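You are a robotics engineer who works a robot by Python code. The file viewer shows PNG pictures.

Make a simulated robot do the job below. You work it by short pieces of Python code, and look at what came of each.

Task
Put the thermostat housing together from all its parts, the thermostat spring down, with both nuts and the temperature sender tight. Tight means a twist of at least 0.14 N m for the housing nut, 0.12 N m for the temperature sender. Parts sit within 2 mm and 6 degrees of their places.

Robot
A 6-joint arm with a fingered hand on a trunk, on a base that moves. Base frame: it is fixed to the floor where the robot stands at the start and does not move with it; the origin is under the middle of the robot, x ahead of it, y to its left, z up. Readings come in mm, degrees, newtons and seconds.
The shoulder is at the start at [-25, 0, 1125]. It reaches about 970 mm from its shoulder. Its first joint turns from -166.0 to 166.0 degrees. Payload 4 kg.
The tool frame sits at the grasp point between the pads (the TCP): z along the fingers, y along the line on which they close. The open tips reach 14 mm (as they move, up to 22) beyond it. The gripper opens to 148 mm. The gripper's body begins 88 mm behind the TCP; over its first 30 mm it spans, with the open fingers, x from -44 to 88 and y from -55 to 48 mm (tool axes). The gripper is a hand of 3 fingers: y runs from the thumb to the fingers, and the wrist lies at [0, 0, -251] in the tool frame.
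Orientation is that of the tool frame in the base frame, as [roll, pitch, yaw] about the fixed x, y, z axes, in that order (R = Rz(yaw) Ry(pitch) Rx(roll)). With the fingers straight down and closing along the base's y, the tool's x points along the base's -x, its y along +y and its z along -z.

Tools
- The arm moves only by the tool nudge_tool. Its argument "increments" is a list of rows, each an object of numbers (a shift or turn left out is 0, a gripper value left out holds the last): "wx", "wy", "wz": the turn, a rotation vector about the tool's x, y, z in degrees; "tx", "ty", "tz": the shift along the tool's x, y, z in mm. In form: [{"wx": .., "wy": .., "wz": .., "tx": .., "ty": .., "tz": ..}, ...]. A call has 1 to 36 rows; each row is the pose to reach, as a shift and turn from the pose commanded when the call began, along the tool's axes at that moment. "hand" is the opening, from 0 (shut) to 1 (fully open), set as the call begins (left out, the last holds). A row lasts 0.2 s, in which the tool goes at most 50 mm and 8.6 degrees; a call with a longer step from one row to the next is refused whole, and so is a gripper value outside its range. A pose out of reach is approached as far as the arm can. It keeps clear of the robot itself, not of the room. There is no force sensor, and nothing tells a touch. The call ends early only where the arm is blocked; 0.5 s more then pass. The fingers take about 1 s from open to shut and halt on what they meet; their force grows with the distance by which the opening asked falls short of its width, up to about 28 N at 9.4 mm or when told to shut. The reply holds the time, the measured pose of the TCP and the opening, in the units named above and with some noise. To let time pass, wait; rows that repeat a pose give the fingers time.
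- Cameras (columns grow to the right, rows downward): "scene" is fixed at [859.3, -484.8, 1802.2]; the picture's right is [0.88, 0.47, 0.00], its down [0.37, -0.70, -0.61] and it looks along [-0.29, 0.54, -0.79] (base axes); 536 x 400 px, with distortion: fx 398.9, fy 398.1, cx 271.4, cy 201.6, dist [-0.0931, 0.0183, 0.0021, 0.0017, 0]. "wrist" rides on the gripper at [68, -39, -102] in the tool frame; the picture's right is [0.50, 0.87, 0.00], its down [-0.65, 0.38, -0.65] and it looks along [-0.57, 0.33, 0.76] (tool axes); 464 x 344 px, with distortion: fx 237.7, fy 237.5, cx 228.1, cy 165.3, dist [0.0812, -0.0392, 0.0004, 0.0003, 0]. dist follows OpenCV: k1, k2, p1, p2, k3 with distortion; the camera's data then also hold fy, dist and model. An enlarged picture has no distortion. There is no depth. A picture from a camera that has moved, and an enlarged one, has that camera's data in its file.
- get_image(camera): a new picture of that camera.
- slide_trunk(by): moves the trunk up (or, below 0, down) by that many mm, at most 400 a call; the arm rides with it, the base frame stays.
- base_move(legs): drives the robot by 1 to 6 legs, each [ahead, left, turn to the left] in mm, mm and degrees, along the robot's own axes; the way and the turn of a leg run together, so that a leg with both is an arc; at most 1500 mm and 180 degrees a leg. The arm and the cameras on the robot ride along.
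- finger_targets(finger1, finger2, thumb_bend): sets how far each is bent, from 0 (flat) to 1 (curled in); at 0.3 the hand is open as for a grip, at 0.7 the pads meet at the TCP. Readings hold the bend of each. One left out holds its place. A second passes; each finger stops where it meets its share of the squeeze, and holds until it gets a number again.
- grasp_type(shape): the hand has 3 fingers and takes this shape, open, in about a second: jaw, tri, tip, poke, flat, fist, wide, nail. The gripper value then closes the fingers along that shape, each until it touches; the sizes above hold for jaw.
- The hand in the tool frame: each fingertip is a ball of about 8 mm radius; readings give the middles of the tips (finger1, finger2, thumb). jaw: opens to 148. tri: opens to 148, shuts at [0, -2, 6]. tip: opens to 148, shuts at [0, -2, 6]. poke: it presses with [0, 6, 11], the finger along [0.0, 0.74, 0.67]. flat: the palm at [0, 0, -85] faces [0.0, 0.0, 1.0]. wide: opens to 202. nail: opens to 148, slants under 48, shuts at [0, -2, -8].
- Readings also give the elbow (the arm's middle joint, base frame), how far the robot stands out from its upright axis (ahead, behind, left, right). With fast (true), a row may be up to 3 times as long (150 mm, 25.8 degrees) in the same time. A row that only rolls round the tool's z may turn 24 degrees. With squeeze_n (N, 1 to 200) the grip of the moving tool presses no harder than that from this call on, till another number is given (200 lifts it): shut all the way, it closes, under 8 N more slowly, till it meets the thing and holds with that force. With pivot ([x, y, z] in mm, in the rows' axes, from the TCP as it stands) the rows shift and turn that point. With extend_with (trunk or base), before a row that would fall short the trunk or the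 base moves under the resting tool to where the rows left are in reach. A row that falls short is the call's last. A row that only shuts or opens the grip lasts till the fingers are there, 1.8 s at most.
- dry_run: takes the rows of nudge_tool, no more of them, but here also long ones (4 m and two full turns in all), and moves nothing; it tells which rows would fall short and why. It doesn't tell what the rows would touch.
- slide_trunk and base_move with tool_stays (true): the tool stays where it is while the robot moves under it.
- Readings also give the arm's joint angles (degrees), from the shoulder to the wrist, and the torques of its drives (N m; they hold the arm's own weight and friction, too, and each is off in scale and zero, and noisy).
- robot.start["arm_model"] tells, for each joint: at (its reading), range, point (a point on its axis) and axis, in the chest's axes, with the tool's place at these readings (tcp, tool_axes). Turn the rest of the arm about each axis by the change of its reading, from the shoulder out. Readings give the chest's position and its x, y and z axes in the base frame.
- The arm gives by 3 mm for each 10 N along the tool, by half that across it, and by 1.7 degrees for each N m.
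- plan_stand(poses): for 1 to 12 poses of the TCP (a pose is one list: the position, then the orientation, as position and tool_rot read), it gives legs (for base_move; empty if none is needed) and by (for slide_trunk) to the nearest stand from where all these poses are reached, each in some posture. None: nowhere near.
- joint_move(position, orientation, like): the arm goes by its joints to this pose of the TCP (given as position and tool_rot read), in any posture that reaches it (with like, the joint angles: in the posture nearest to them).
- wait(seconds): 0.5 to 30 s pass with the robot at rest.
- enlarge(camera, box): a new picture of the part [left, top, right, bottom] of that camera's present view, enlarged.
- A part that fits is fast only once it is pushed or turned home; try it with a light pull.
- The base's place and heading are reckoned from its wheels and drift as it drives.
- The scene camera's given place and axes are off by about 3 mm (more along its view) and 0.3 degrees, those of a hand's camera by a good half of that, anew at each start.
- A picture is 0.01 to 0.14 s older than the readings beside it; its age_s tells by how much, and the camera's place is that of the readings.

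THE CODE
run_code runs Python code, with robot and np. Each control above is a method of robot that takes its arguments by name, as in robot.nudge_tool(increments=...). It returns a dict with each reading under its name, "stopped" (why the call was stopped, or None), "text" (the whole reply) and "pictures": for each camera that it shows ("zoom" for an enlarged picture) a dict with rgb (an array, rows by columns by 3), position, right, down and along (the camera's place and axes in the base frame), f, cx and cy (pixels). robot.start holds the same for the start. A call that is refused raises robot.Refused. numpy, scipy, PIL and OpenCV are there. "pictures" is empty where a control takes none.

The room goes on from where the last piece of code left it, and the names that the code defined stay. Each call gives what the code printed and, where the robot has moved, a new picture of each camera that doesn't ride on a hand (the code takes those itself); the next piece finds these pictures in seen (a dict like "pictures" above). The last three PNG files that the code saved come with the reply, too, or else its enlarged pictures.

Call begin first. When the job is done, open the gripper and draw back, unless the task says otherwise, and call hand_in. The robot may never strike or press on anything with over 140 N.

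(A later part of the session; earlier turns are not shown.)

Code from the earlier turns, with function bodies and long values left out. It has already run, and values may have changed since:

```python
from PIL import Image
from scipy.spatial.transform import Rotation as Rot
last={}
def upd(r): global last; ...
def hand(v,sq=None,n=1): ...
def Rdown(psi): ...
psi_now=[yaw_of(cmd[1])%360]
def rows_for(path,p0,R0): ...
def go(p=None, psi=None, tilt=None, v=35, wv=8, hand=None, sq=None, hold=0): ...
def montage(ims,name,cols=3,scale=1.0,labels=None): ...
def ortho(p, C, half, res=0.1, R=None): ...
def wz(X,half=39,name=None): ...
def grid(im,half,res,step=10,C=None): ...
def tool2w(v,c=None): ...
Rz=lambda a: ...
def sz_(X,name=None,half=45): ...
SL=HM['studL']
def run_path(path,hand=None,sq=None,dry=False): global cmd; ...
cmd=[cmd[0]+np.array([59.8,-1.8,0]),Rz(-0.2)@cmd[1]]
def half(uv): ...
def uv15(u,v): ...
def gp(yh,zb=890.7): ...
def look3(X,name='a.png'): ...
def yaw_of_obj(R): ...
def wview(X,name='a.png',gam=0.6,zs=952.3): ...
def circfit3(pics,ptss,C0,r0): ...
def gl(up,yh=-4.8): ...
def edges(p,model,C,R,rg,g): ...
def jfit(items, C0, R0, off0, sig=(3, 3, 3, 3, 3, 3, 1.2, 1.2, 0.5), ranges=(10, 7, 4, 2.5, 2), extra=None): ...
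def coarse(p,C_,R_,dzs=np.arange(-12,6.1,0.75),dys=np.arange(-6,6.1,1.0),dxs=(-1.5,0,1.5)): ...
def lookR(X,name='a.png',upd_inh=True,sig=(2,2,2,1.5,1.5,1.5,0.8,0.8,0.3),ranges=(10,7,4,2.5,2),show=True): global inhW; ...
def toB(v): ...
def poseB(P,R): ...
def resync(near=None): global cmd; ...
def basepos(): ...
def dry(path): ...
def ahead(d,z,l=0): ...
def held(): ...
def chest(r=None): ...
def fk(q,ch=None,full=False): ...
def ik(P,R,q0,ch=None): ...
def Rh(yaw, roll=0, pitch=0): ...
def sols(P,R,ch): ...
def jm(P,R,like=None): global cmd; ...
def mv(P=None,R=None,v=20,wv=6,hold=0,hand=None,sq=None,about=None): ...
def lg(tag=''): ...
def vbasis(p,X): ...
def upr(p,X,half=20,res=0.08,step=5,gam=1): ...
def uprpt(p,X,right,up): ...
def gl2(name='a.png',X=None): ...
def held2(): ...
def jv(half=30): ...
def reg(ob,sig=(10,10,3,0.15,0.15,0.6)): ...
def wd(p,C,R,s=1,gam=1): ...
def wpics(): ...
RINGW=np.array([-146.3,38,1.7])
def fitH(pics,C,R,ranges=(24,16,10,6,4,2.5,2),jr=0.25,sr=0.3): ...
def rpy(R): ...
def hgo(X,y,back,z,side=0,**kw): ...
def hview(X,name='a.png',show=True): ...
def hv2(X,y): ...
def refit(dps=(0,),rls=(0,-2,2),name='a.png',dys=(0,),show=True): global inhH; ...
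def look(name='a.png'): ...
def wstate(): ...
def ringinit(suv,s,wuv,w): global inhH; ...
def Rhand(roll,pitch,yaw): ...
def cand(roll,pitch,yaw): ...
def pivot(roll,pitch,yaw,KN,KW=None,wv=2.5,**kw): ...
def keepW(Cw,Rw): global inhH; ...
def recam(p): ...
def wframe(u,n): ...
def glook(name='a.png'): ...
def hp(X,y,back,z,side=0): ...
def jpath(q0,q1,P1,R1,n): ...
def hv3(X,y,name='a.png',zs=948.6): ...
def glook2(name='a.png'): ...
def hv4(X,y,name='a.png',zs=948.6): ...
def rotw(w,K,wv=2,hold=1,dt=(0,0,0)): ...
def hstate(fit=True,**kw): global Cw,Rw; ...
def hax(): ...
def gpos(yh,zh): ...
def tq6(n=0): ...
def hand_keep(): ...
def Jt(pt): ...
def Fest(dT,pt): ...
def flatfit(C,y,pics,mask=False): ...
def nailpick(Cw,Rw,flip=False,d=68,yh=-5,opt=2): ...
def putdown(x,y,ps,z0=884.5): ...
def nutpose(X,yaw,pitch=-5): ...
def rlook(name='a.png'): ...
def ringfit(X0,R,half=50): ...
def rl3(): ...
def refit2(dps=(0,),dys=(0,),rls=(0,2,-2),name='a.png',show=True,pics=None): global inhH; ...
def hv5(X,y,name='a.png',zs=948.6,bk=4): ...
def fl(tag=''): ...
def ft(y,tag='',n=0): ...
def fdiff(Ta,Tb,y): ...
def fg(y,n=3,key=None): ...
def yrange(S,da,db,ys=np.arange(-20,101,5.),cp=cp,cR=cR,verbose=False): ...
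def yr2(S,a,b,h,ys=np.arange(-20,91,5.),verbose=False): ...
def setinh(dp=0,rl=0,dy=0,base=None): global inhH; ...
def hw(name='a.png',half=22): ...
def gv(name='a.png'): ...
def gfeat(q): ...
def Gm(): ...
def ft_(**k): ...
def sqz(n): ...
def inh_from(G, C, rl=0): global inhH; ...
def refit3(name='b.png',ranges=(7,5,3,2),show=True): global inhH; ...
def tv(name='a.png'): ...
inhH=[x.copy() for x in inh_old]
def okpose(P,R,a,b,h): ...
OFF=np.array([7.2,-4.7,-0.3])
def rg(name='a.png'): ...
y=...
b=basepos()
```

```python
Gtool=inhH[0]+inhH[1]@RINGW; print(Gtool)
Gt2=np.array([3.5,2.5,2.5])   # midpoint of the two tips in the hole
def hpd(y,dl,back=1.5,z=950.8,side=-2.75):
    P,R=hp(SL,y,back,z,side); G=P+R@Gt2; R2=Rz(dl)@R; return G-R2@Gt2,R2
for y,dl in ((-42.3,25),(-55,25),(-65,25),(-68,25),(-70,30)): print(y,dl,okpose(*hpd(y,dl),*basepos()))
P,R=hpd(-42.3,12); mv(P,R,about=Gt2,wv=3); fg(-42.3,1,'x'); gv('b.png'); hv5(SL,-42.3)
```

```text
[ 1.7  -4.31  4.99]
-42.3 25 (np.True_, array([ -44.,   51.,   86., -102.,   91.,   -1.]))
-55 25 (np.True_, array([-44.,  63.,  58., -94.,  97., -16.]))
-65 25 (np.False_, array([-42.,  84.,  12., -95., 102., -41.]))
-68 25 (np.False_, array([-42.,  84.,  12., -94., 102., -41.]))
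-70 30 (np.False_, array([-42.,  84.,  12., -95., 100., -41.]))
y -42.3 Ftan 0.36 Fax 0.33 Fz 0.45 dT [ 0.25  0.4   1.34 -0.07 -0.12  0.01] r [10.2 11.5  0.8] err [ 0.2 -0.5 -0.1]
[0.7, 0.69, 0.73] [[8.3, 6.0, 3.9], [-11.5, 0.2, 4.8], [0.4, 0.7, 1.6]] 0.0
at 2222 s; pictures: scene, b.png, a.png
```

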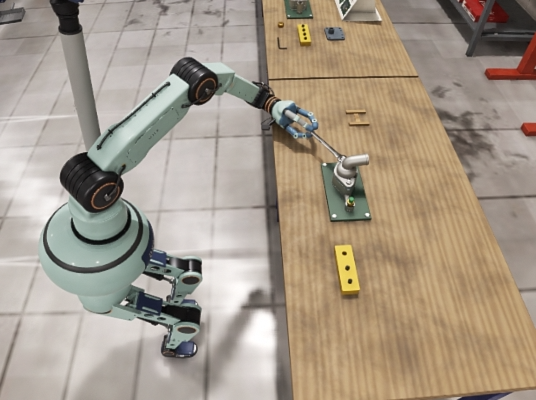

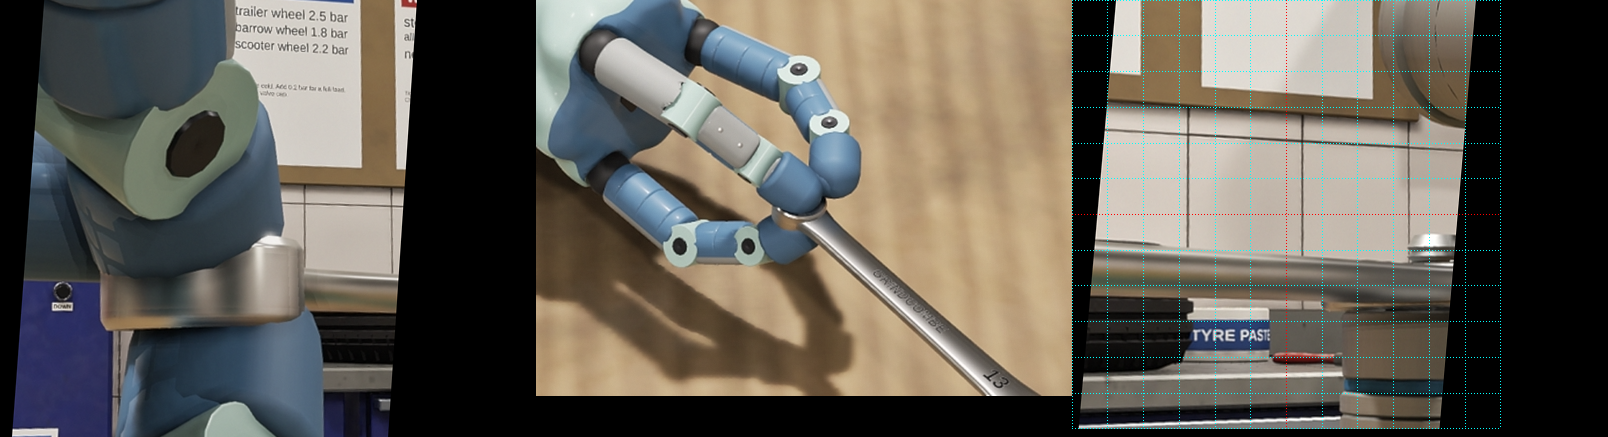

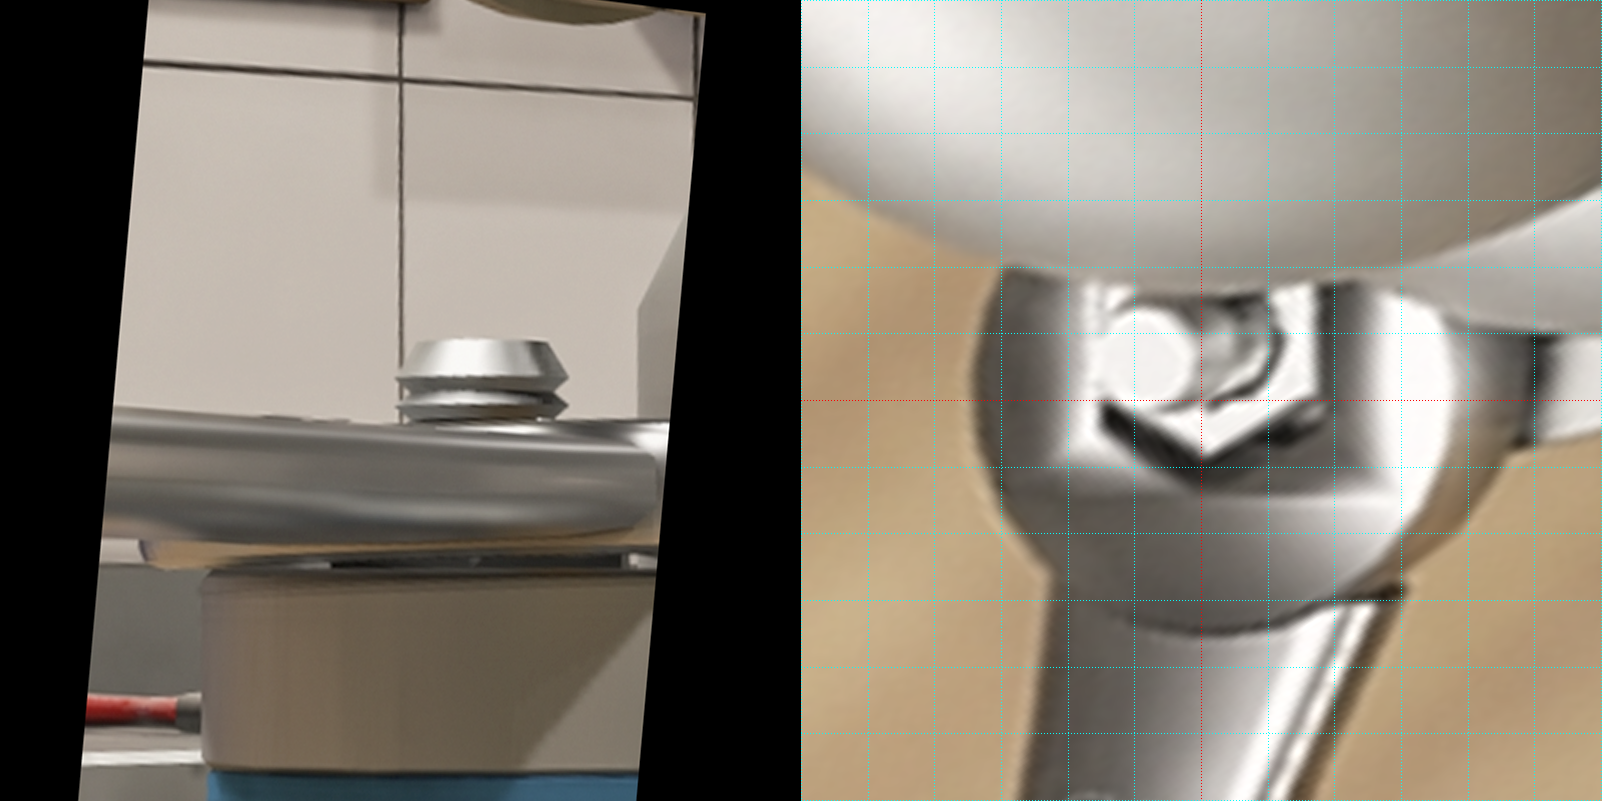

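```python
print([(y,dl,okpose(*hpd(y,dl),*basepos())[1][2]) for y,dl in ((-58,25),(-62,32),(-66,39),(-69,45))])
P,R=hpd(-42.3,25); mv(P,R,about=Gt2,wv=3.5); fg(-42.3,1,'U2')
for y,dl in ((-46,25),(-50,25),(-54,26),(-58,28),(-62,33),(-66,40)):
    P,R=hpd(y,dl,back=1.2); mv(P,R,about=Gt2,v=6,wv=2); f=fg(y,1)
    if f>2.5: break
fg(y,3,'L'); gv('b.png'); hv5(SL,y); lg()
```

```text
[(-58, 25, np.float64(49.0)), (-62, 32, np.float64(51.0)), (-66, 39, np.float64(53.0)), (-69, 45, np.float64(56.0))]
y -42.3 Ftan 0.34 Fax 0.05 Fz 0.65 dT [ 0.12  0.44  0.86 -0.03 -0.17 -0.01] r [11.6  9.5  0.8] err [ 0.4 -0.  -1.9]
y -46 Ftan 1.56 Fax -1.41 Fz 0.48 dT [-0.92  0.12  1.08 -0.4  -0.4   0.  ] r [11.6  9.5  0.7] err [-1.3 -2.2 -1.6]
y -50 Ftan 1.96 Fax -2.51 Fz 0.63 dT [-1.65  0.57  0.79 -0.47 -0.57  0.01] r [11.6  9.5  0.6] err [-1.1 -0.5 -2. ]
y -54 Ftan 1.81 Fax -3.16 Fz 0.51 dT [-2.04  0.36  1.22 -0.49 -0.61  0.02] r [11.6  9.5  0.6] err [-2.2 -0.4 -1.9]
y -58 Ftan 2.18 Fax -2.13 Fz 0.95 dT [-1.23  0.35  1.49 -0.35 -0.71  0.02] r [10.8 14.9  1.7] err [-0.1 -1.6 -2.9]
y -62 Ftan 2.22 Fax -2.56 Fz 0.45 dT [-1.43  0.12  1.31 -0.49 -0.7  -0.01] r [10.8 13.8  1.7] err [-0.9 -0.5 -0.5]
y -66 Ftan 2.08 Fax -2.82 Fz 0.75 dT [-1.51  0.4   1.14 -0.45 -0.78  0.03] r [10.8 10.1  1.7] err [ 0.3 -0.9 -2.4]
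y -66 Ftan 1.80 Fax -2.71 Fz 0.71 dT [-1.48  0.45  1.19 -0.42 -0.71 -0.01] r [10.8 10.3  1.7] err [ 0.3 -0.9 -2.4]
[0.69, 0.71, 0.72] [[9.1, 5.9, 3.5], [-10.3, -1.0, 2.9], [0.1, -1.7, 0.7]] 0.0
 t 2231.5 P [719.  101.8 949.6] err [ 0.3 -0.9 -2.4] [-0.   0.   0.1] tq [ -5.55 -25.7   -6.92  -1.59   0.2   -0.09] r [10.8 10.3  1.7] tz [3.5 2.9 0.7] q [-43.  65.  55. -97.  93. -18.]
at 2232 s; pictures: scene, b.png, a.png
```

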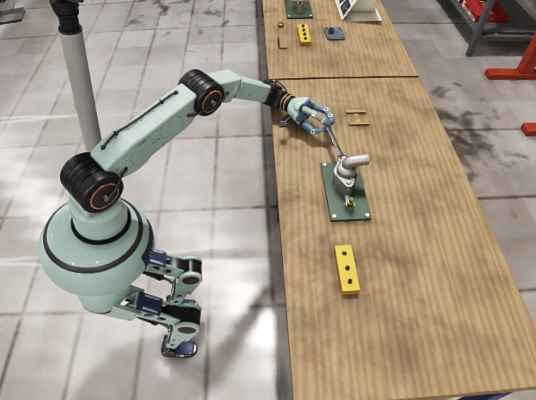

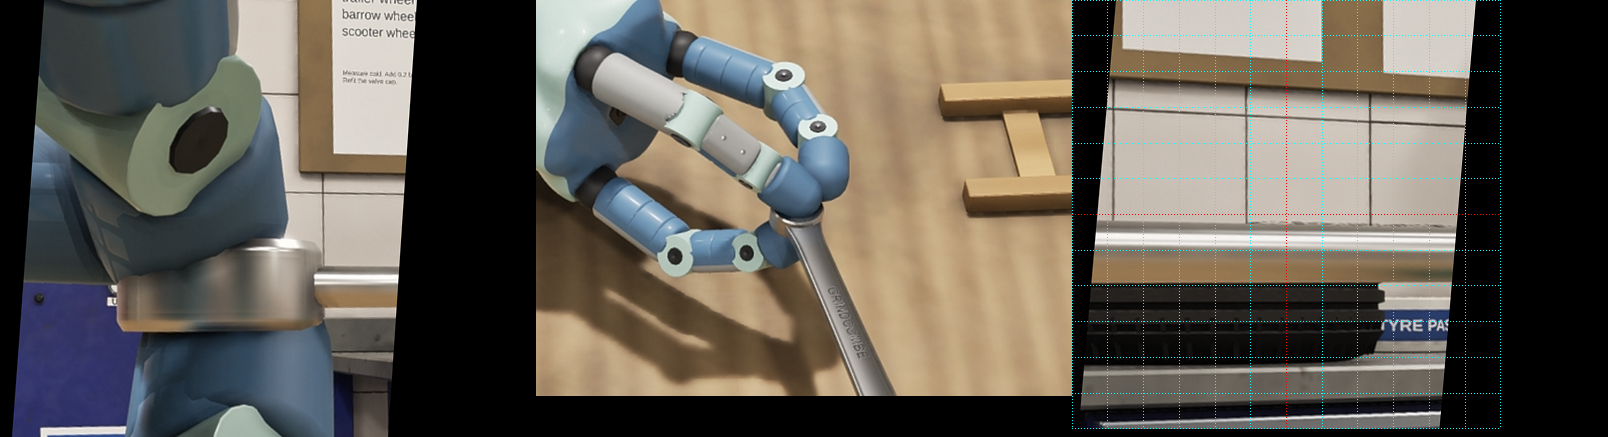

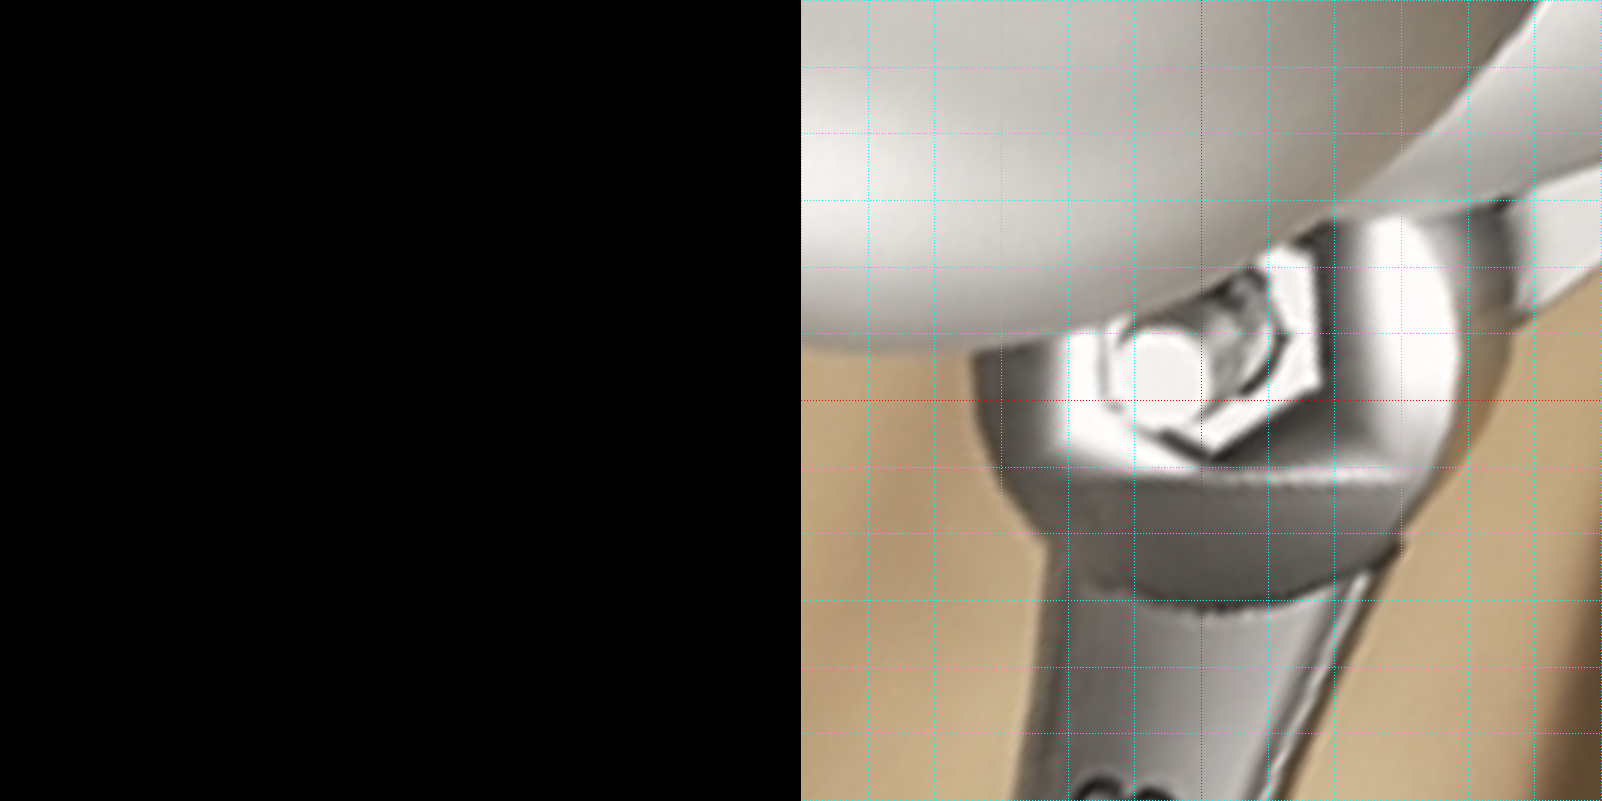

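```python
P,R=hpd(-70,46,back=1.6); mv(P,R,about=Gt2,v=6,wv=2); fg(-70,4,'L')
P,R=hpd(-67,46,back=2.5); mv(P,R,about=Gt2,v=6,wv=2); fg(-67,3,'U'); gv('b.png'); hv5(SL,-67); lg()
```

```text
y -70 Ftan 2.22 Fax -2.99 Fz 0.54 dT [-1.48  0.27  1.   -0.55 -0.81 -0.  ] r [11.7 11.   1.7] err [-1.6 -0.2 -2.3]
y -67 Ftan -0.32 Fax -0.32 Fz 0.61 dT [-0.14  0.67  1.13  0.04 -0.07 -0.04] r [10.9 11.   1.7] err [-0.9 -0.3 -2.6]
[0.69, 0.69, 0.72] [[8.4, 7.0, 3.6], [-10.8, 2.2, 4.5], [0.1, -1.7, 0.7]] 0.0
 t 2235.8 P [720.9 103.4 949.6] err [-0.9 -0.3 -2.6] [-0.2  0.1  0. ] tq [ -4.09 -25.21  -6.31  -1.1    0.9   -0.11] r [10.9 11.   1.7] tz [3.6 4.5 0.7] q [ -43.   61.   63. -100.   90.  -14.]
at 2236 s; pictures: scene, b.png, a.png
```

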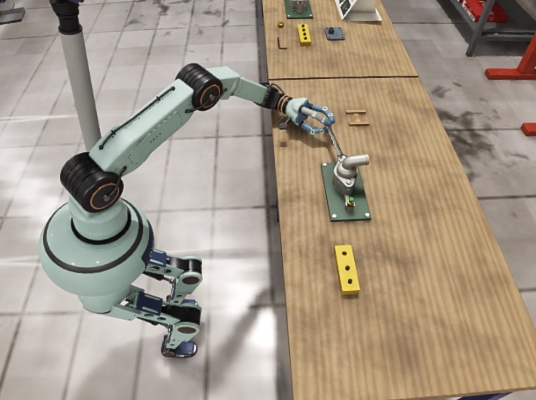

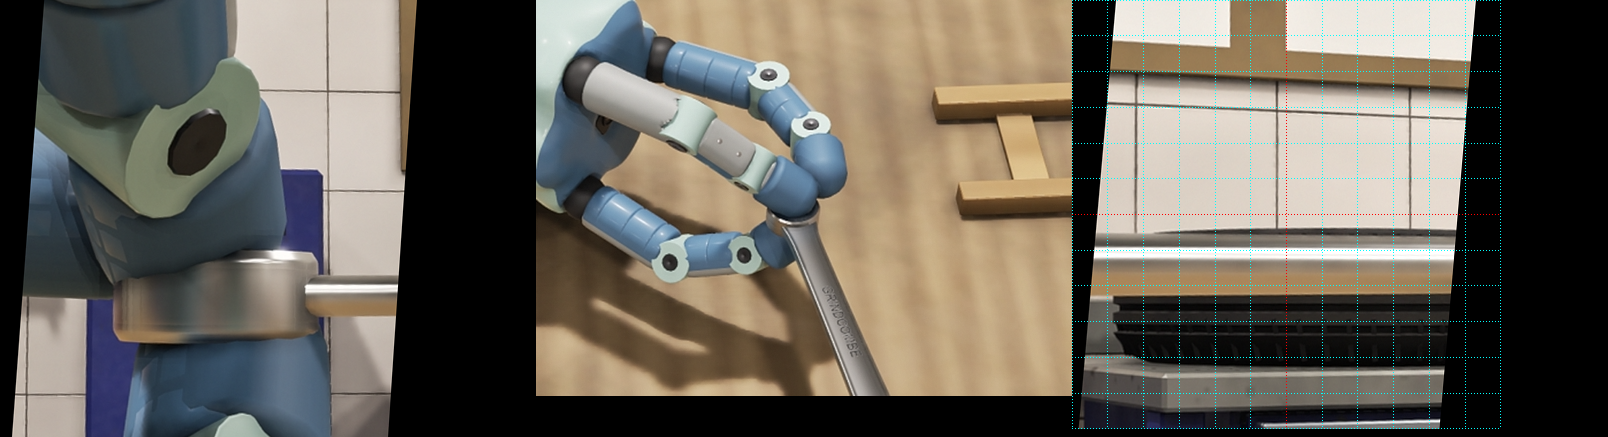

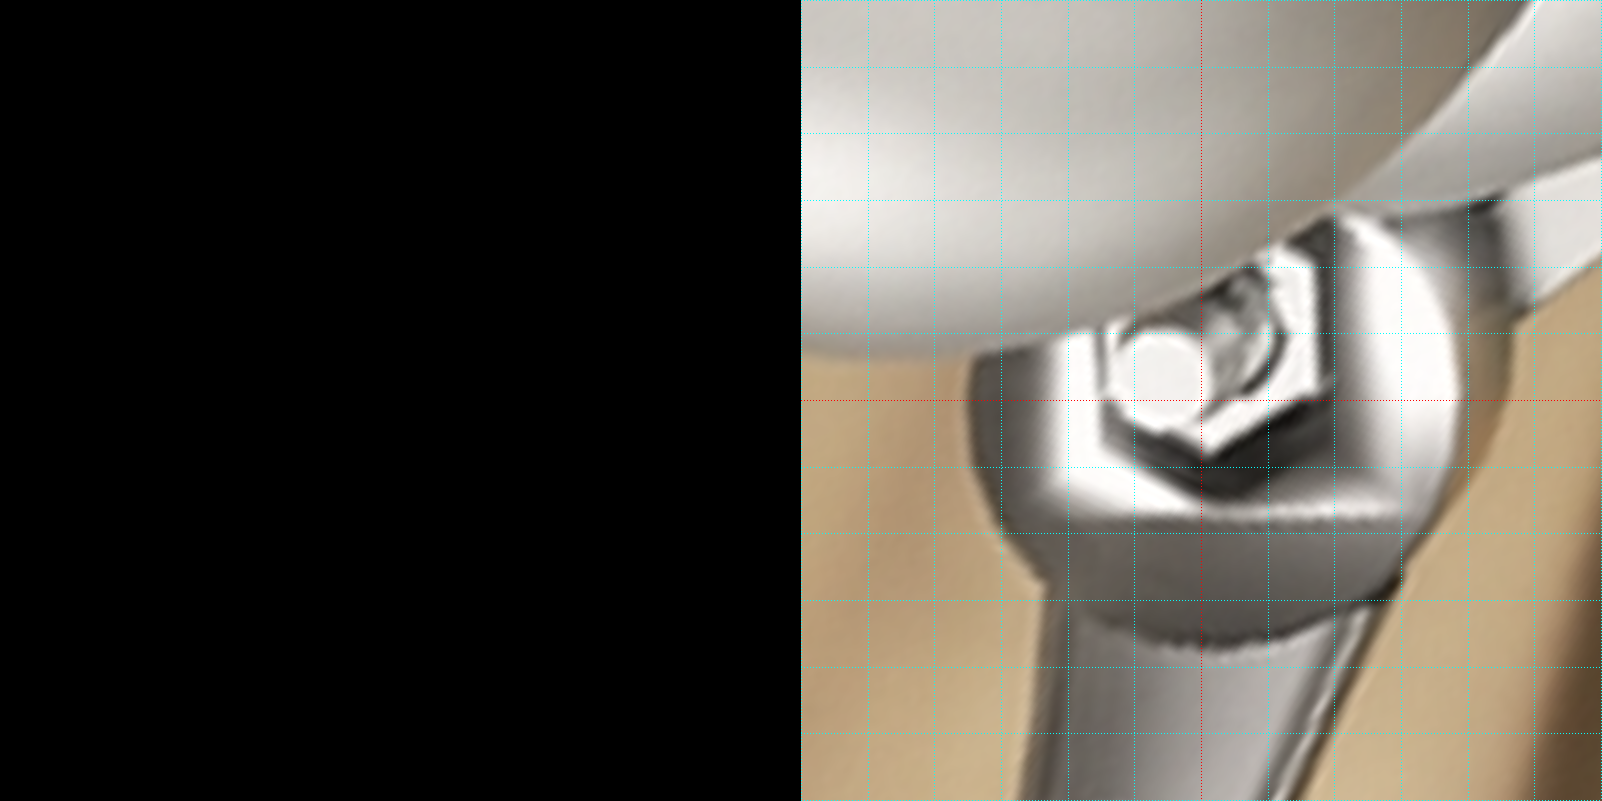

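```python
import inspect
lg('now'); print(Gt2, inhH[0], cmd[0], last['bend'], last['fingertips'])
P,R=hpd(-67,46,back=2.5); print(P,np.linalg.norm(P-cmd[0]))
s=robot.get_image(camera='scene')['pictures']['scene']
a=sz_(np.r_[SL[:2],948]+np.array([-10,70,0]),None,75)
b=sz_(np.r_[SL[:2],948],None,33)
w=robot.get_image(camera='wrist')['pictures']['wrist']
montage([s,a,b,w],'a.png',2)
```

```text
now t 2235.8 P [720.9 103.4 949.6] err [-0.9 -0.3 -2.6] [-0.2  0.1  0. ] tq [ -4.09 -25.21  -6.31  -1.1    0.9   -0.11] r [10.9 11.   1.7] tz [3.6 4.5 0.7] q [ -43.   61.   63. -100.   90.  -14.]
[3.5 2.5 2.5] [ -6.63   5.54 155.61] [720.94 103.38 949.62] [0.69, 0.69, 0.72] [[8.4, 7.0, 3.6], [-10.8, 2.2, 4.5], [0.1, -1.7, 0.7]]
[720.94 103.38 949.62] 1.4210854715202004e-14
at 2236 s; pictures: a.png
```

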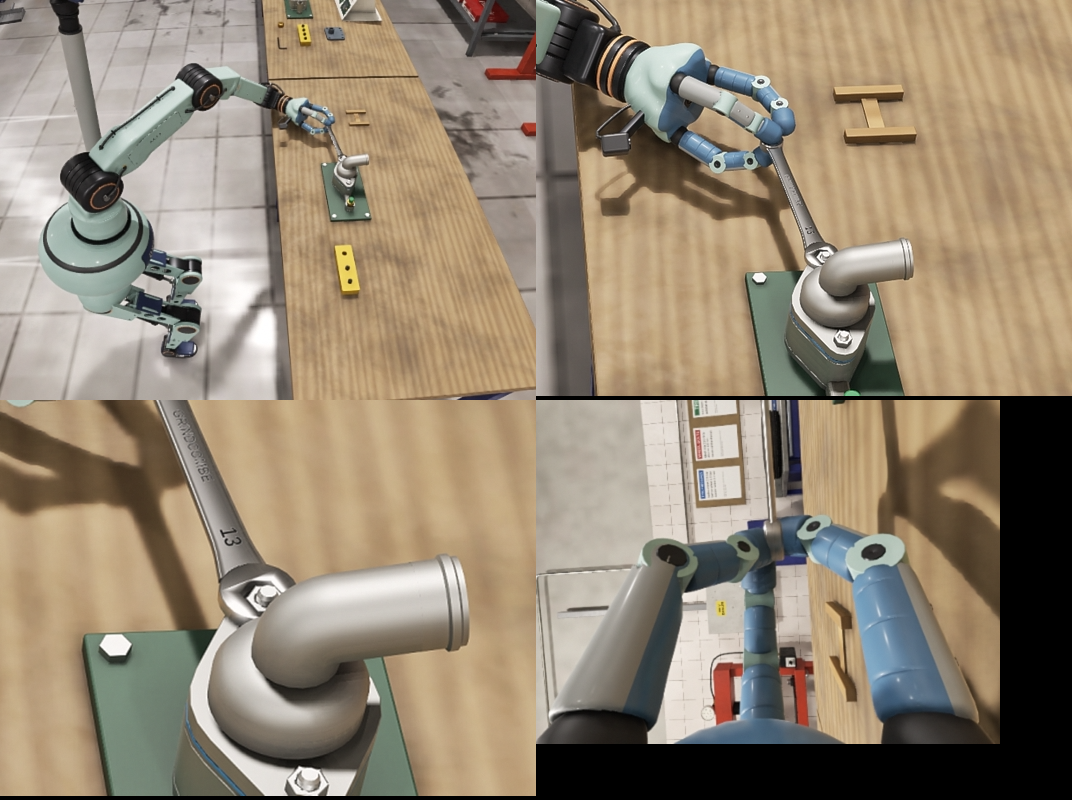

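```python
P0,R0=hpd(-67,46,back=30); G0=P0+R0@Gt2; print(P0,G0,rpy(R0))
for ring in ([512,130],[512,170]):
    R1=Rz(47)@R0; G1=np.r_[np.array(ring)+OFF[:2],885]; P1=G1-R1@Gt2
    print(P1,rpy(R1),R1[:,2]); 
    try: print(okpose(P1,R1,97,-180,-80))
    except Exception as e: print('E',e)
```

```text
[710.19 128.7  949.62] [711.22 125.98 945.58] [ -89.3    35.35 -129.89]
[516.51 126.4  889.04] [-89.3   35.35 -82.89] [0.99 0.12 0.01]
(np.True_, array([-128.,   61.,  137., -136.,  104.,   37.]))
[516.51 166.4  889.04] [-89.3   35.35 -82.89] [0.99 0.12 0.01]
(np.True_, array([-133.,   61.,  132., -132.,  100.,   35.]))
at 2236 s; pictures: none, as the robot has not moved
```

```python
def dryp(path):
    r=robot.dry_run(increments=rows_for(path,cmd[0],cmd[1])); print(r['text'][:600])
for ring in ([512,130],[512,180]):
    R1=Rz(47)@R0; G1=np.r_[np.array(ring)+OFF[:2],885]; P1=G1-R1@Gt2
    print(okpose(P1,R1,97,-180,0))
    path=[(P0,R0)]+[(P0+(P1-P0)*k/8,Rz(47*k/8)@R0) for k in range(1,9)]
    dryp(path)
print(last['text'])
```

```text
(np.True_, array([ -49.,   47.,  129., -138.,   98.,   32.]))
every row is in reach
fingertips at the last pose, as now bent (base frame): [[383.0, 372.0, 877.0], [375.0, 383.0, 893.0], [379.0, 372.0, 889.0]]
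(np.True_, array([ -54.,   49.,  122., -134.,   94.,   27.]))
every row is in reach
fingertips at the last pose, as now bent (base frame): [[357.0, 415.0, 877.0], [349.0, 425.0, 893.0], [353.0, 415.0, 889.0]]
time_s: 2235.8
position: [565.7, 457.2, 947.0]
tool_rot: [-89.2, 35.1, -99.0]
opening: 0.0
shape: fingers
bend: [0.69, 0.69, 0.72]
fingertips: [[8.4, 7.0, 3.6], [-10.8, 2.2, 4.5], [0.1, -1.7, 0.7]]
joint angles: [-43.0, 61.0, 0.0, 62.8, -100.5, 89.6, -13.8]
joint torques: [-4.09, -25.21, 1.19, -6.31, -1.1, 0.9, -0.11]
elbow: [261.6, 216.9, 1144.9]
joints allow a turn about the tool's z of: [180.0, -150.0]
trunk travel left (down, up): [-195.0, 122.0]
robot x, y, heading: [175.4, -104.5, 30.8]
stands out: [646.0, 310.0, 513.0, 260.0]
chest position: [119.7, -141.1, 1049.7]
chest axes: [[0.8436, 0.5056, -0.1808], [-0.5141, 0.8577, 0.0], [0.1551, 0.093, 0.9835]]
at 2236 s; pictures: scene
```

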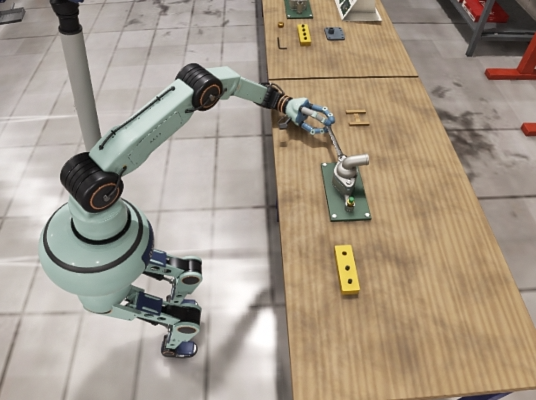

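```python
mv(*hpd(-67,46,back=8),v=2,about=Gt2); lg('8')
mv(*hpd(-67,46,back=16,z=951.8),v=3,about=Gt2); lg('16')
mv(*hpd(-67,46,back=34,z=952.5),v=5,about=Gt2); lg('34')
a=sz_(np.r_[SL[:2],948]+np.array([-20,90,0]),None,75)
w=robot.get_image(camera='wrist')['pictures']['wrist']
montage([a,w],'a.png',2); print(last['bend'],last['fingertips'])
```

```text
8 t 2236.7 P [718.8 108.4 949.6] err [ 0.6  0.2 -2.9] [-0.2  0.1  0. ] tq [ -4.5  -25.03  -6.82  -1.22   0.81  -0.09] r [12.7 11.   1.7] tz [3.4 4.5 0.7] q [ -43.   62.   62. -100.   90.  -14.]
16 t 2237.8 P [715.7 115.8 950.6] err [ 0.1  0.  -2.4] [-0.2  0.1  0. ] tq [ -3.98 -25.13  -6.34  -1.19   0.83  -0.08] r [11.7 11.   1.7] tz [4.2 4.5 0.7] q [ -44.   62.   61. -100.   90.  -15.]
34 t 2238.9 P [708.6 132.4 951.3] err [-0.4 -0.2 -1.7] [-0.2  0.1  0. ] tq [ -4.06 -25.28  -6.61  -1.16   0.9   -0.11] r [12.5 12.4  1.7] tz [4.1 5.2 0.7] q [-46.  63.  58. -99.  91. -17.]
[0.69, 0.68, 0.72] [[9.4, 8.2, 4.1], [-9.5, 7.9, 5.2], [0.1, -1.7, 0.7]]
at 2239 s; pictures: scene, a.png
```

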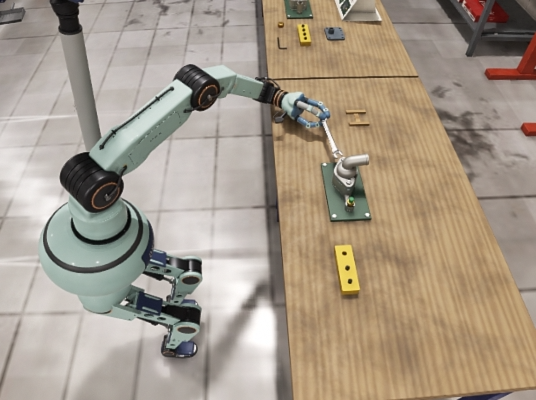

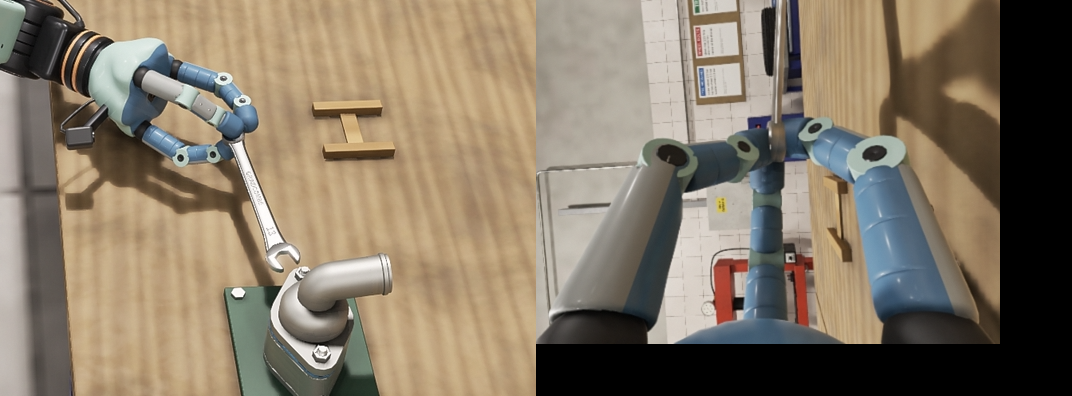

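```python
Rs=cmd[1].copy(); Gs=cmd[0]+Rs@Gt2
def gpose(a,b,z,dy):
    R=Rz(dy)@Rs; G=np.array([a+OFF[0],b+OFF[1],z]); return G-R@Gt2,R
way=[(Gs[0]-OFF[0],Gs[1]-OFF[1],Gs[2],0),(590,150,942,24),(548,150,925,38),(516,150,905,42)]
path=[]
for w0,w1 in zip(way[:-1],way[1:]):
    w0=np.array(w0,float);w1=np.array(w1,float); n=int(np.ceil(np.linalg.norm(w1[:3]-w0[:3])/12))
    for k in range(1,n+1): path.append(gpose(*(w0+(w1-w0)*k/n)))
print(len(path)); run_path(path); lg('edge')
a=sz_([570,115,890],None,75)
w=robot.get_image(camera='wrist')['pictures']['wrist']
montage([a,w],'a.png',2); print(last['bend'],last['fingertips'])
```

```text
18
edge t 2243.0 P [520.6 146.6 909. ] err [-0.7  0.2 -0.7] [-0.1  0.2 -0. ] tq [ -4.04 -18.05  -2.73  -0.26   1.21  -0.11] r [12.5 10.1  0.6] tz [3.8 3.4 0.9] q [ -54.   46.  124. -128.   94.   26.]
[0.69, 0.71, 0.73] [[8.3, 9.4, 3.8], [-10.1, -0.5, 3.4], [-0.5, -0.3, 0.9]]
at 2243 s; pictures: scene, a.png
```

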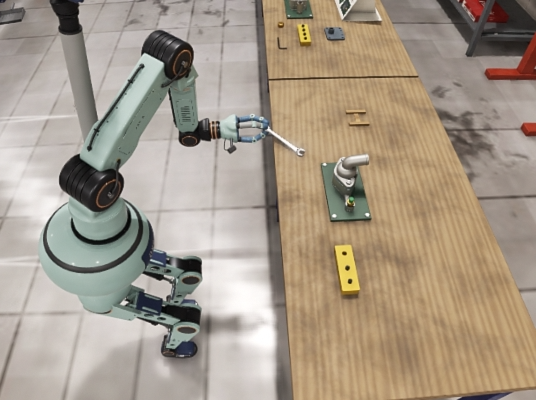

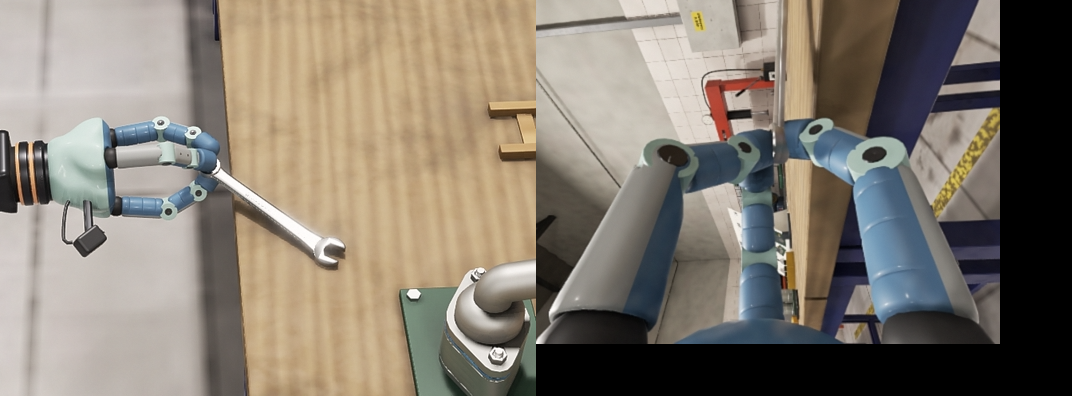

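```python
mv(*gpose(514,150,892,42),v=5,about=Gt2); lg('892'); b=tq6()
mv(*gpose(514,150,886,42),v=3,about=Gt2); lg('886'); print(Fest(tq6()-b,[0,0,0]).round(1))
a=sz_([570,115,884],None,60); w=wz(tool2w([0,0,20]),45)
montage([a,w],'a.png',2); print(last['bend'],last['fingertips'])
```

```text
892 t 2244.2 P [518.6 146.6 896. ] err [-0.8 -0.4 -1.3] [-0.1  0.2 -0. ] tq [ -4.15 -18.52  -2.42  -0.3    1.29  -0.08] r [11.4 13.7  0.6] tz [4.5 4.6 0.9] q [ -54.   48.  123. -128.   95.   28.]
886 t 2245.1 P [518.6 146.6 890. ] err [-1.  -0.5 -1.2] [-0.1  0.2 -0. ] tq [ -3.9  -19.25  -2.21  -0.29   1.13  -0.09] r [12.4 11.3  1. ] tz [ 5.3  4.  -0.6] q [ -54.   48.  123. -128.   95.   28.]
[-0.7 -0.   0.5]
[0.69, 0.69, 0.73] [[9.0, 8.5, 5.3], [-11.0, 2.4, 4.0], [0.3, 1.0, -0.6]]
at 2245 s; pictures: scene, a.png
```

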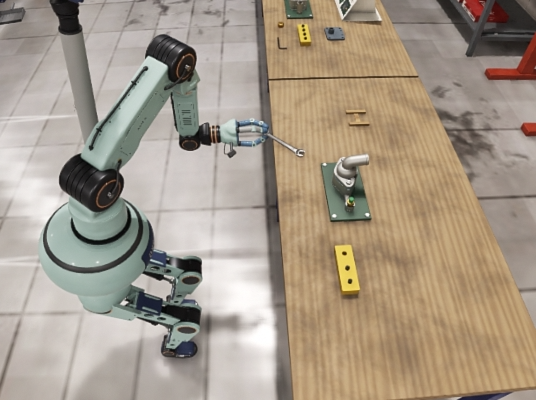

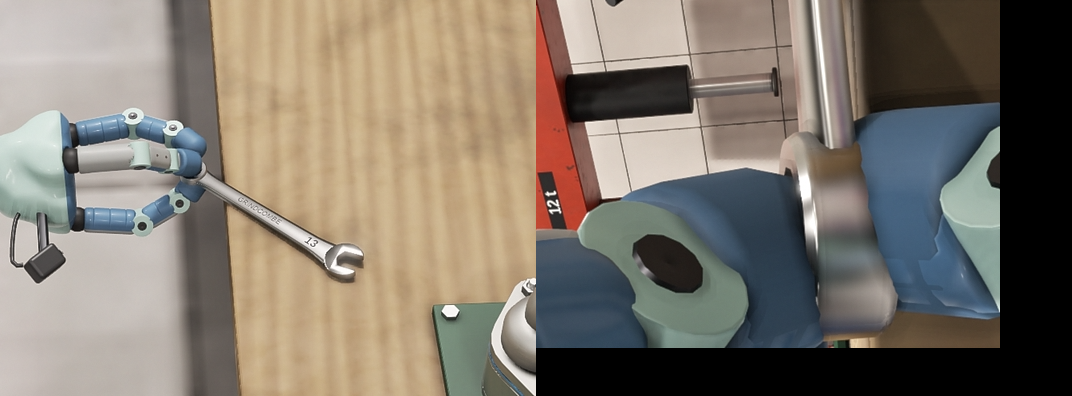

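```python
mv(*gpose(514,150,884,42),v=2,about=Gt2); lg('884'); print(Fest(tq6()-b,[0,0,0]).round(1))
hand(0.25,n=4); lg('open')
a=sz_([570,115,884],None,60); w=wz(tool2w([0,0,20]),60)
montage([a,w],'a.png',2); print(last['shape'],last['bend'],last['fingertips'])
```

```text
884 t 2245.6 P [518.6 146.6 888. ] err [-0.8  0.1  0.5] [-0.1  0.2 -0. ] tq [ -3.2  -18.27  -2.09  -0.27   1.03  -0.06] r [11.7 12.9  0.6] tz [ 4.9  6.6 -0.1] q [ -54.   49.  122. -128.   95.   28.]
[-1.7  0.1  1.1]
open t 2247.4 P [518.6 146.6 888. ] err [-0.8  0.   0.4] [-0.1  0.2 -0.1] tq [ -3.73 -18.63  -2.16  -0.33   1.12  -0.07] r [27.  26.8 27.4] tz [5.9 5.1 5.9] q [ -54.   49.  122. -128.   95.   28.]
jaw [0.6, 0.6, 0.6] [[23.3, 13.7, 5.9], [-23.6, 12.8, 5.1], [0.2, -27.4, 5.9]]
at 2247 s; pictures: scene, a.png
```

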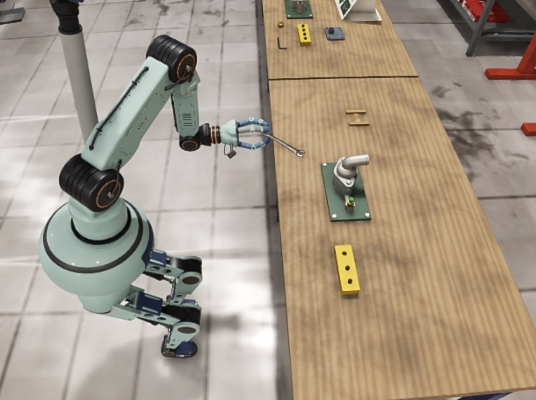

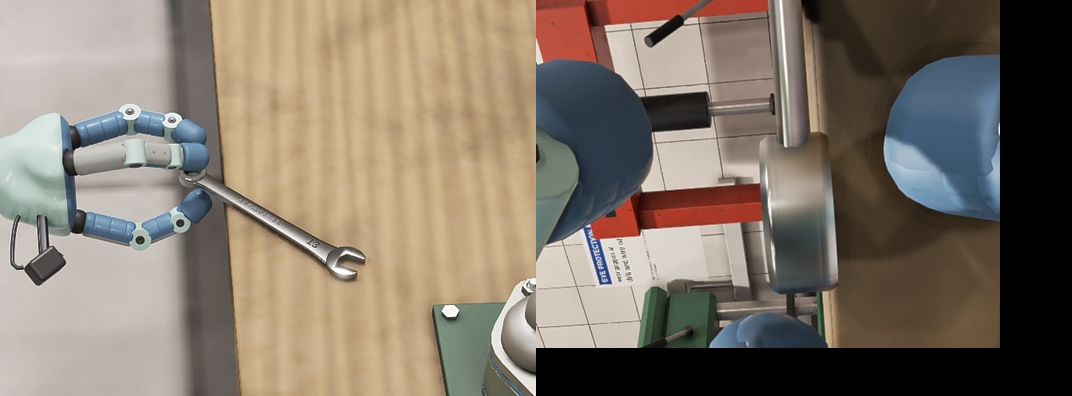

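```python
P,R=cmd; mv(P-40*R[:,2],v=8); P=cmd[0]; mv(P+[0,0,110],v=25); lg('up')
print(last['trunk travel left (down, up)'])
s1=sz_([575,110,884],None,55); s2=sz_([575,110,884],None,55)
Cw,Rw=flatfit([631,56],-25,[s1,s2])
montage([wd(s1,Cw,Rw),s1],'a.png',2)
```

```text
up t 2250.4 P [478.6 145.4 997.6] err [-0.9 -1.7 -1.1] [-0.1  0.2 -0.1] tq [ -3.01 -15.06  -3.57  -0.55   1.16  -0.07] r [27.  26.8 27.4] tz [5.9 5.1 5.9] q [ -61.   31.  132. -122.   92.   20.]
[-195.0, 122.0]
[628.72  50.93 884.99] [-47.81   9.95 -29.68] (300, 0.49)
at 2250 s; pictures: scene, a.png
```

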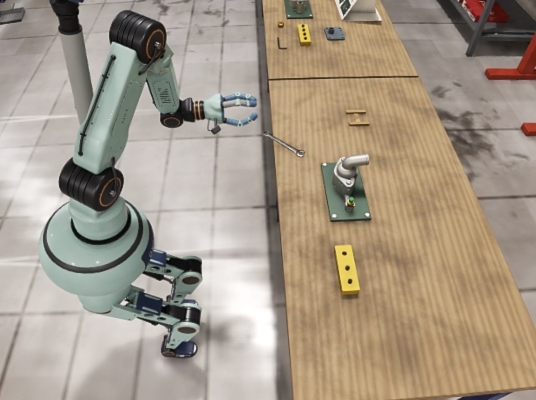

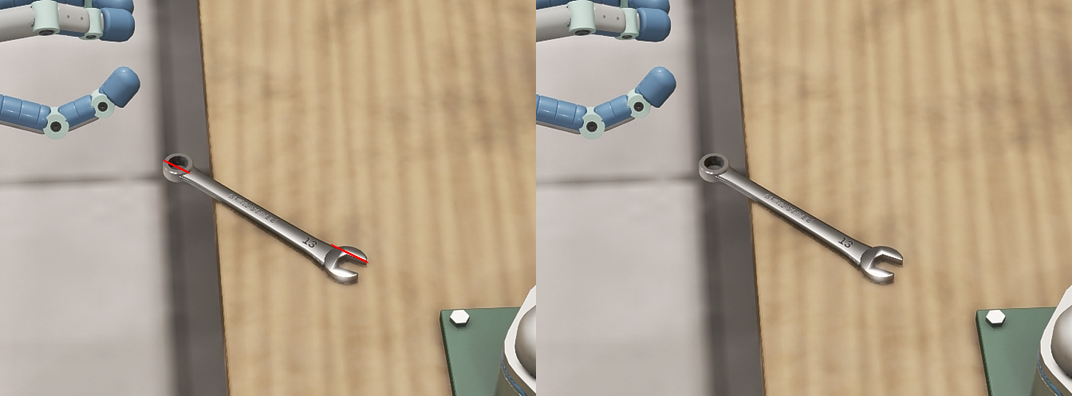

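```python
o=grid(ortho(s1,[570,100,885],100,0.25,np.eye(3)),100,0.25,20); Image.fromarray(o).save('a.png')
```

```text
at 2250 s; pictures: a.png
```

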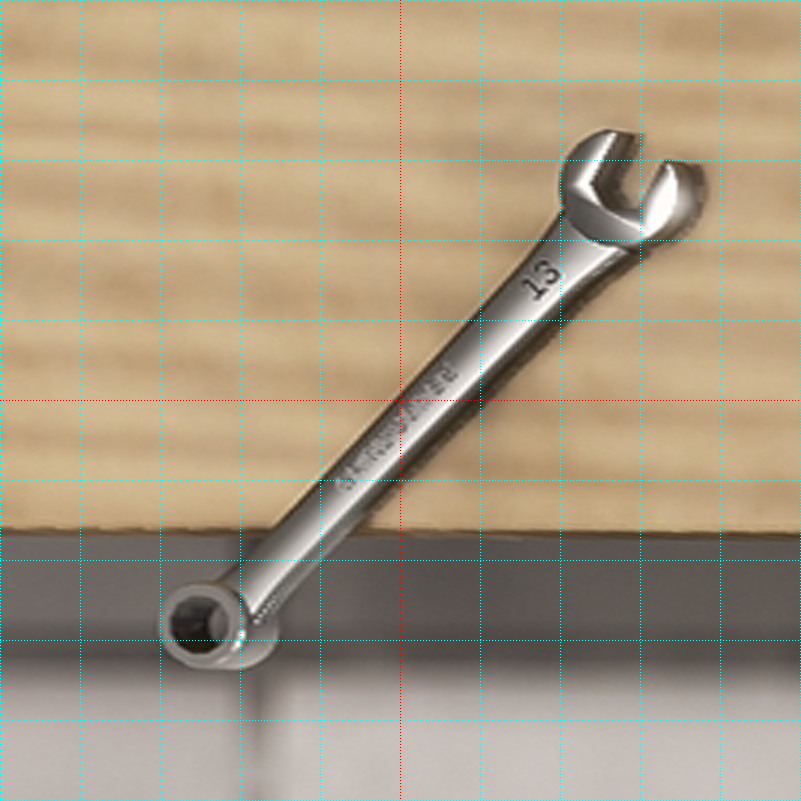

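```python
Cw,Rw=flatfit([624.5,42],-29.9,[s1,s2])
upd(robot.slide_trunk(by=80)); resync(); lg('trunk'); print(last['trunk travel left (down, up)'],last['chest position'])
P1=np.array([576,90,1010.])+OFF; R1=Rdown(135.5)
p0,R0=cmd; w=Rot.from_matrix(R1@R0.T).as_rotvec(degrees=True); print(w)
dryp([(p0+(P1-p0)*k/10,Rot.from_rotvec(w*k/10,degrees=True).as_matrix()@R0) for k in range(1,11)])
montage([wd(s1,Cw,Rw),s1],'a.png',2)
```

```text
[623.09  42.96 884.99] [ -9.44   2.68 -29.23] (300, 0.48)
trunk t 2251.9 P [ 475.2  144.5 1076.2] err [0. 0. 0.] [0. 0. 0.] tq [ -2.29 -15.61  -3.08  -0.44   1.02  -0.08] r [27.  26.8 27.4] tz [5.9 5.1 5.9] q [ -63.   33.  133. -120.   91.   23.]
[-275.0, 42.0] [131.0, -135.3, 1129.4]
[ 75.88  66.65 -77.03]
every row is in reach
fingertips at the last pose, as now bent (base frame): [[439.0, 392.0, 1003.0], [484.0, 380.0, 1003.0], [452.0, 347.0, 1003.0]]
at 2252 s; pictures: scene, a.png
```

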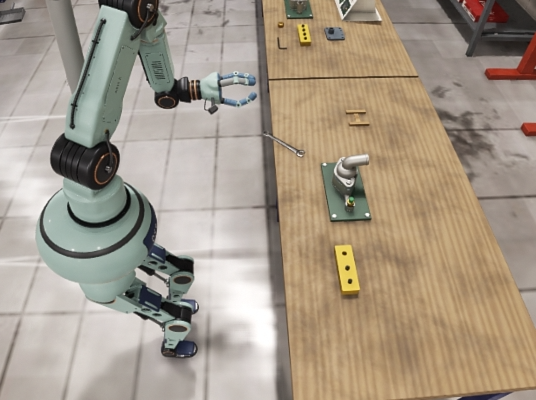

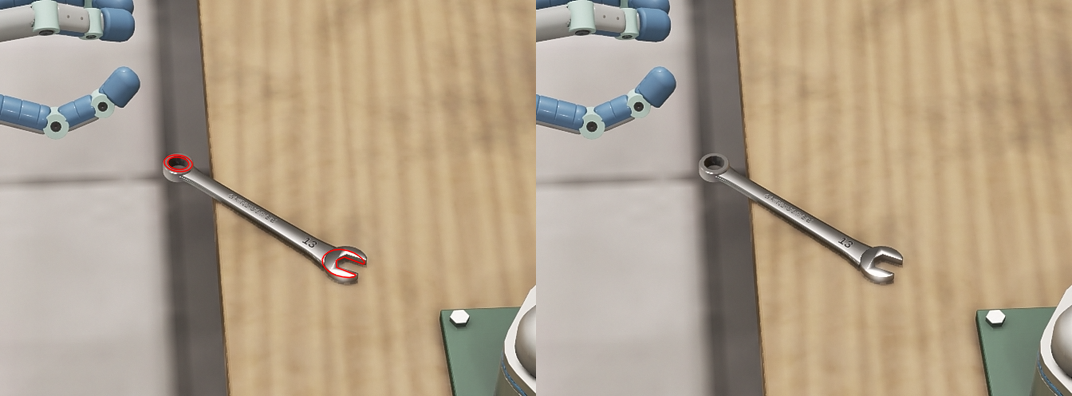

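```python
mv(P1,R1,v=15,wv=7); psi_now[0]=135.5; lg('vert')
upd(robot.grasp_type(shape='nail')); hand(32/148,n=3)
go(np.array([576,90,930.])+OFF,135.5,v=20,hold=1); lg('930')
Cw0=np.array([624,42.5,885])+OFF
p1=wz(Cw0,30); p2=wz(np.array([576,90,884])+OFF,95)
s=sz_([575,100,890],None,60)
Rw0=Rz(-29.6)
montage([wd(p1,Cw0,Rw0),wd(p2,Cw0,Rw0),s],'a.png',3); print(last['fingertips'],last['opening'])
```

```text
vert t 2256.2 P [ 583.2   85.3 1009.7] err [ 2.5  1.8 -1. ] [-0.1  0.2  0. ] tq [ -1.43 -19.28  -7.01  -0.21   0.    -0.12] r [27.  26.8 27.4] tz [5.9 5.1 5.9] q [-29.  31.  82.  -4.  60. -15.]
930 t 2261.2 P [583.2  85.3 929.7] err [ 1.4  1.4 -1. ] [-0.1  0.1  0. ] tq [ -2.1  -21.06  -5.87  -0.1   -0.02  -0.13] r [23.2 23.3 24.4] tz [-8.4 -7.7 -7.8] q [-28.  37.  85.  -5.  51. -14.]
[[20.2, 11.5, -8.4], [-20.1, 11.7, -7.7], [0.1, -24.4, -7.8]] 32.2
at 2261 s; pictures: scene, a.png
```

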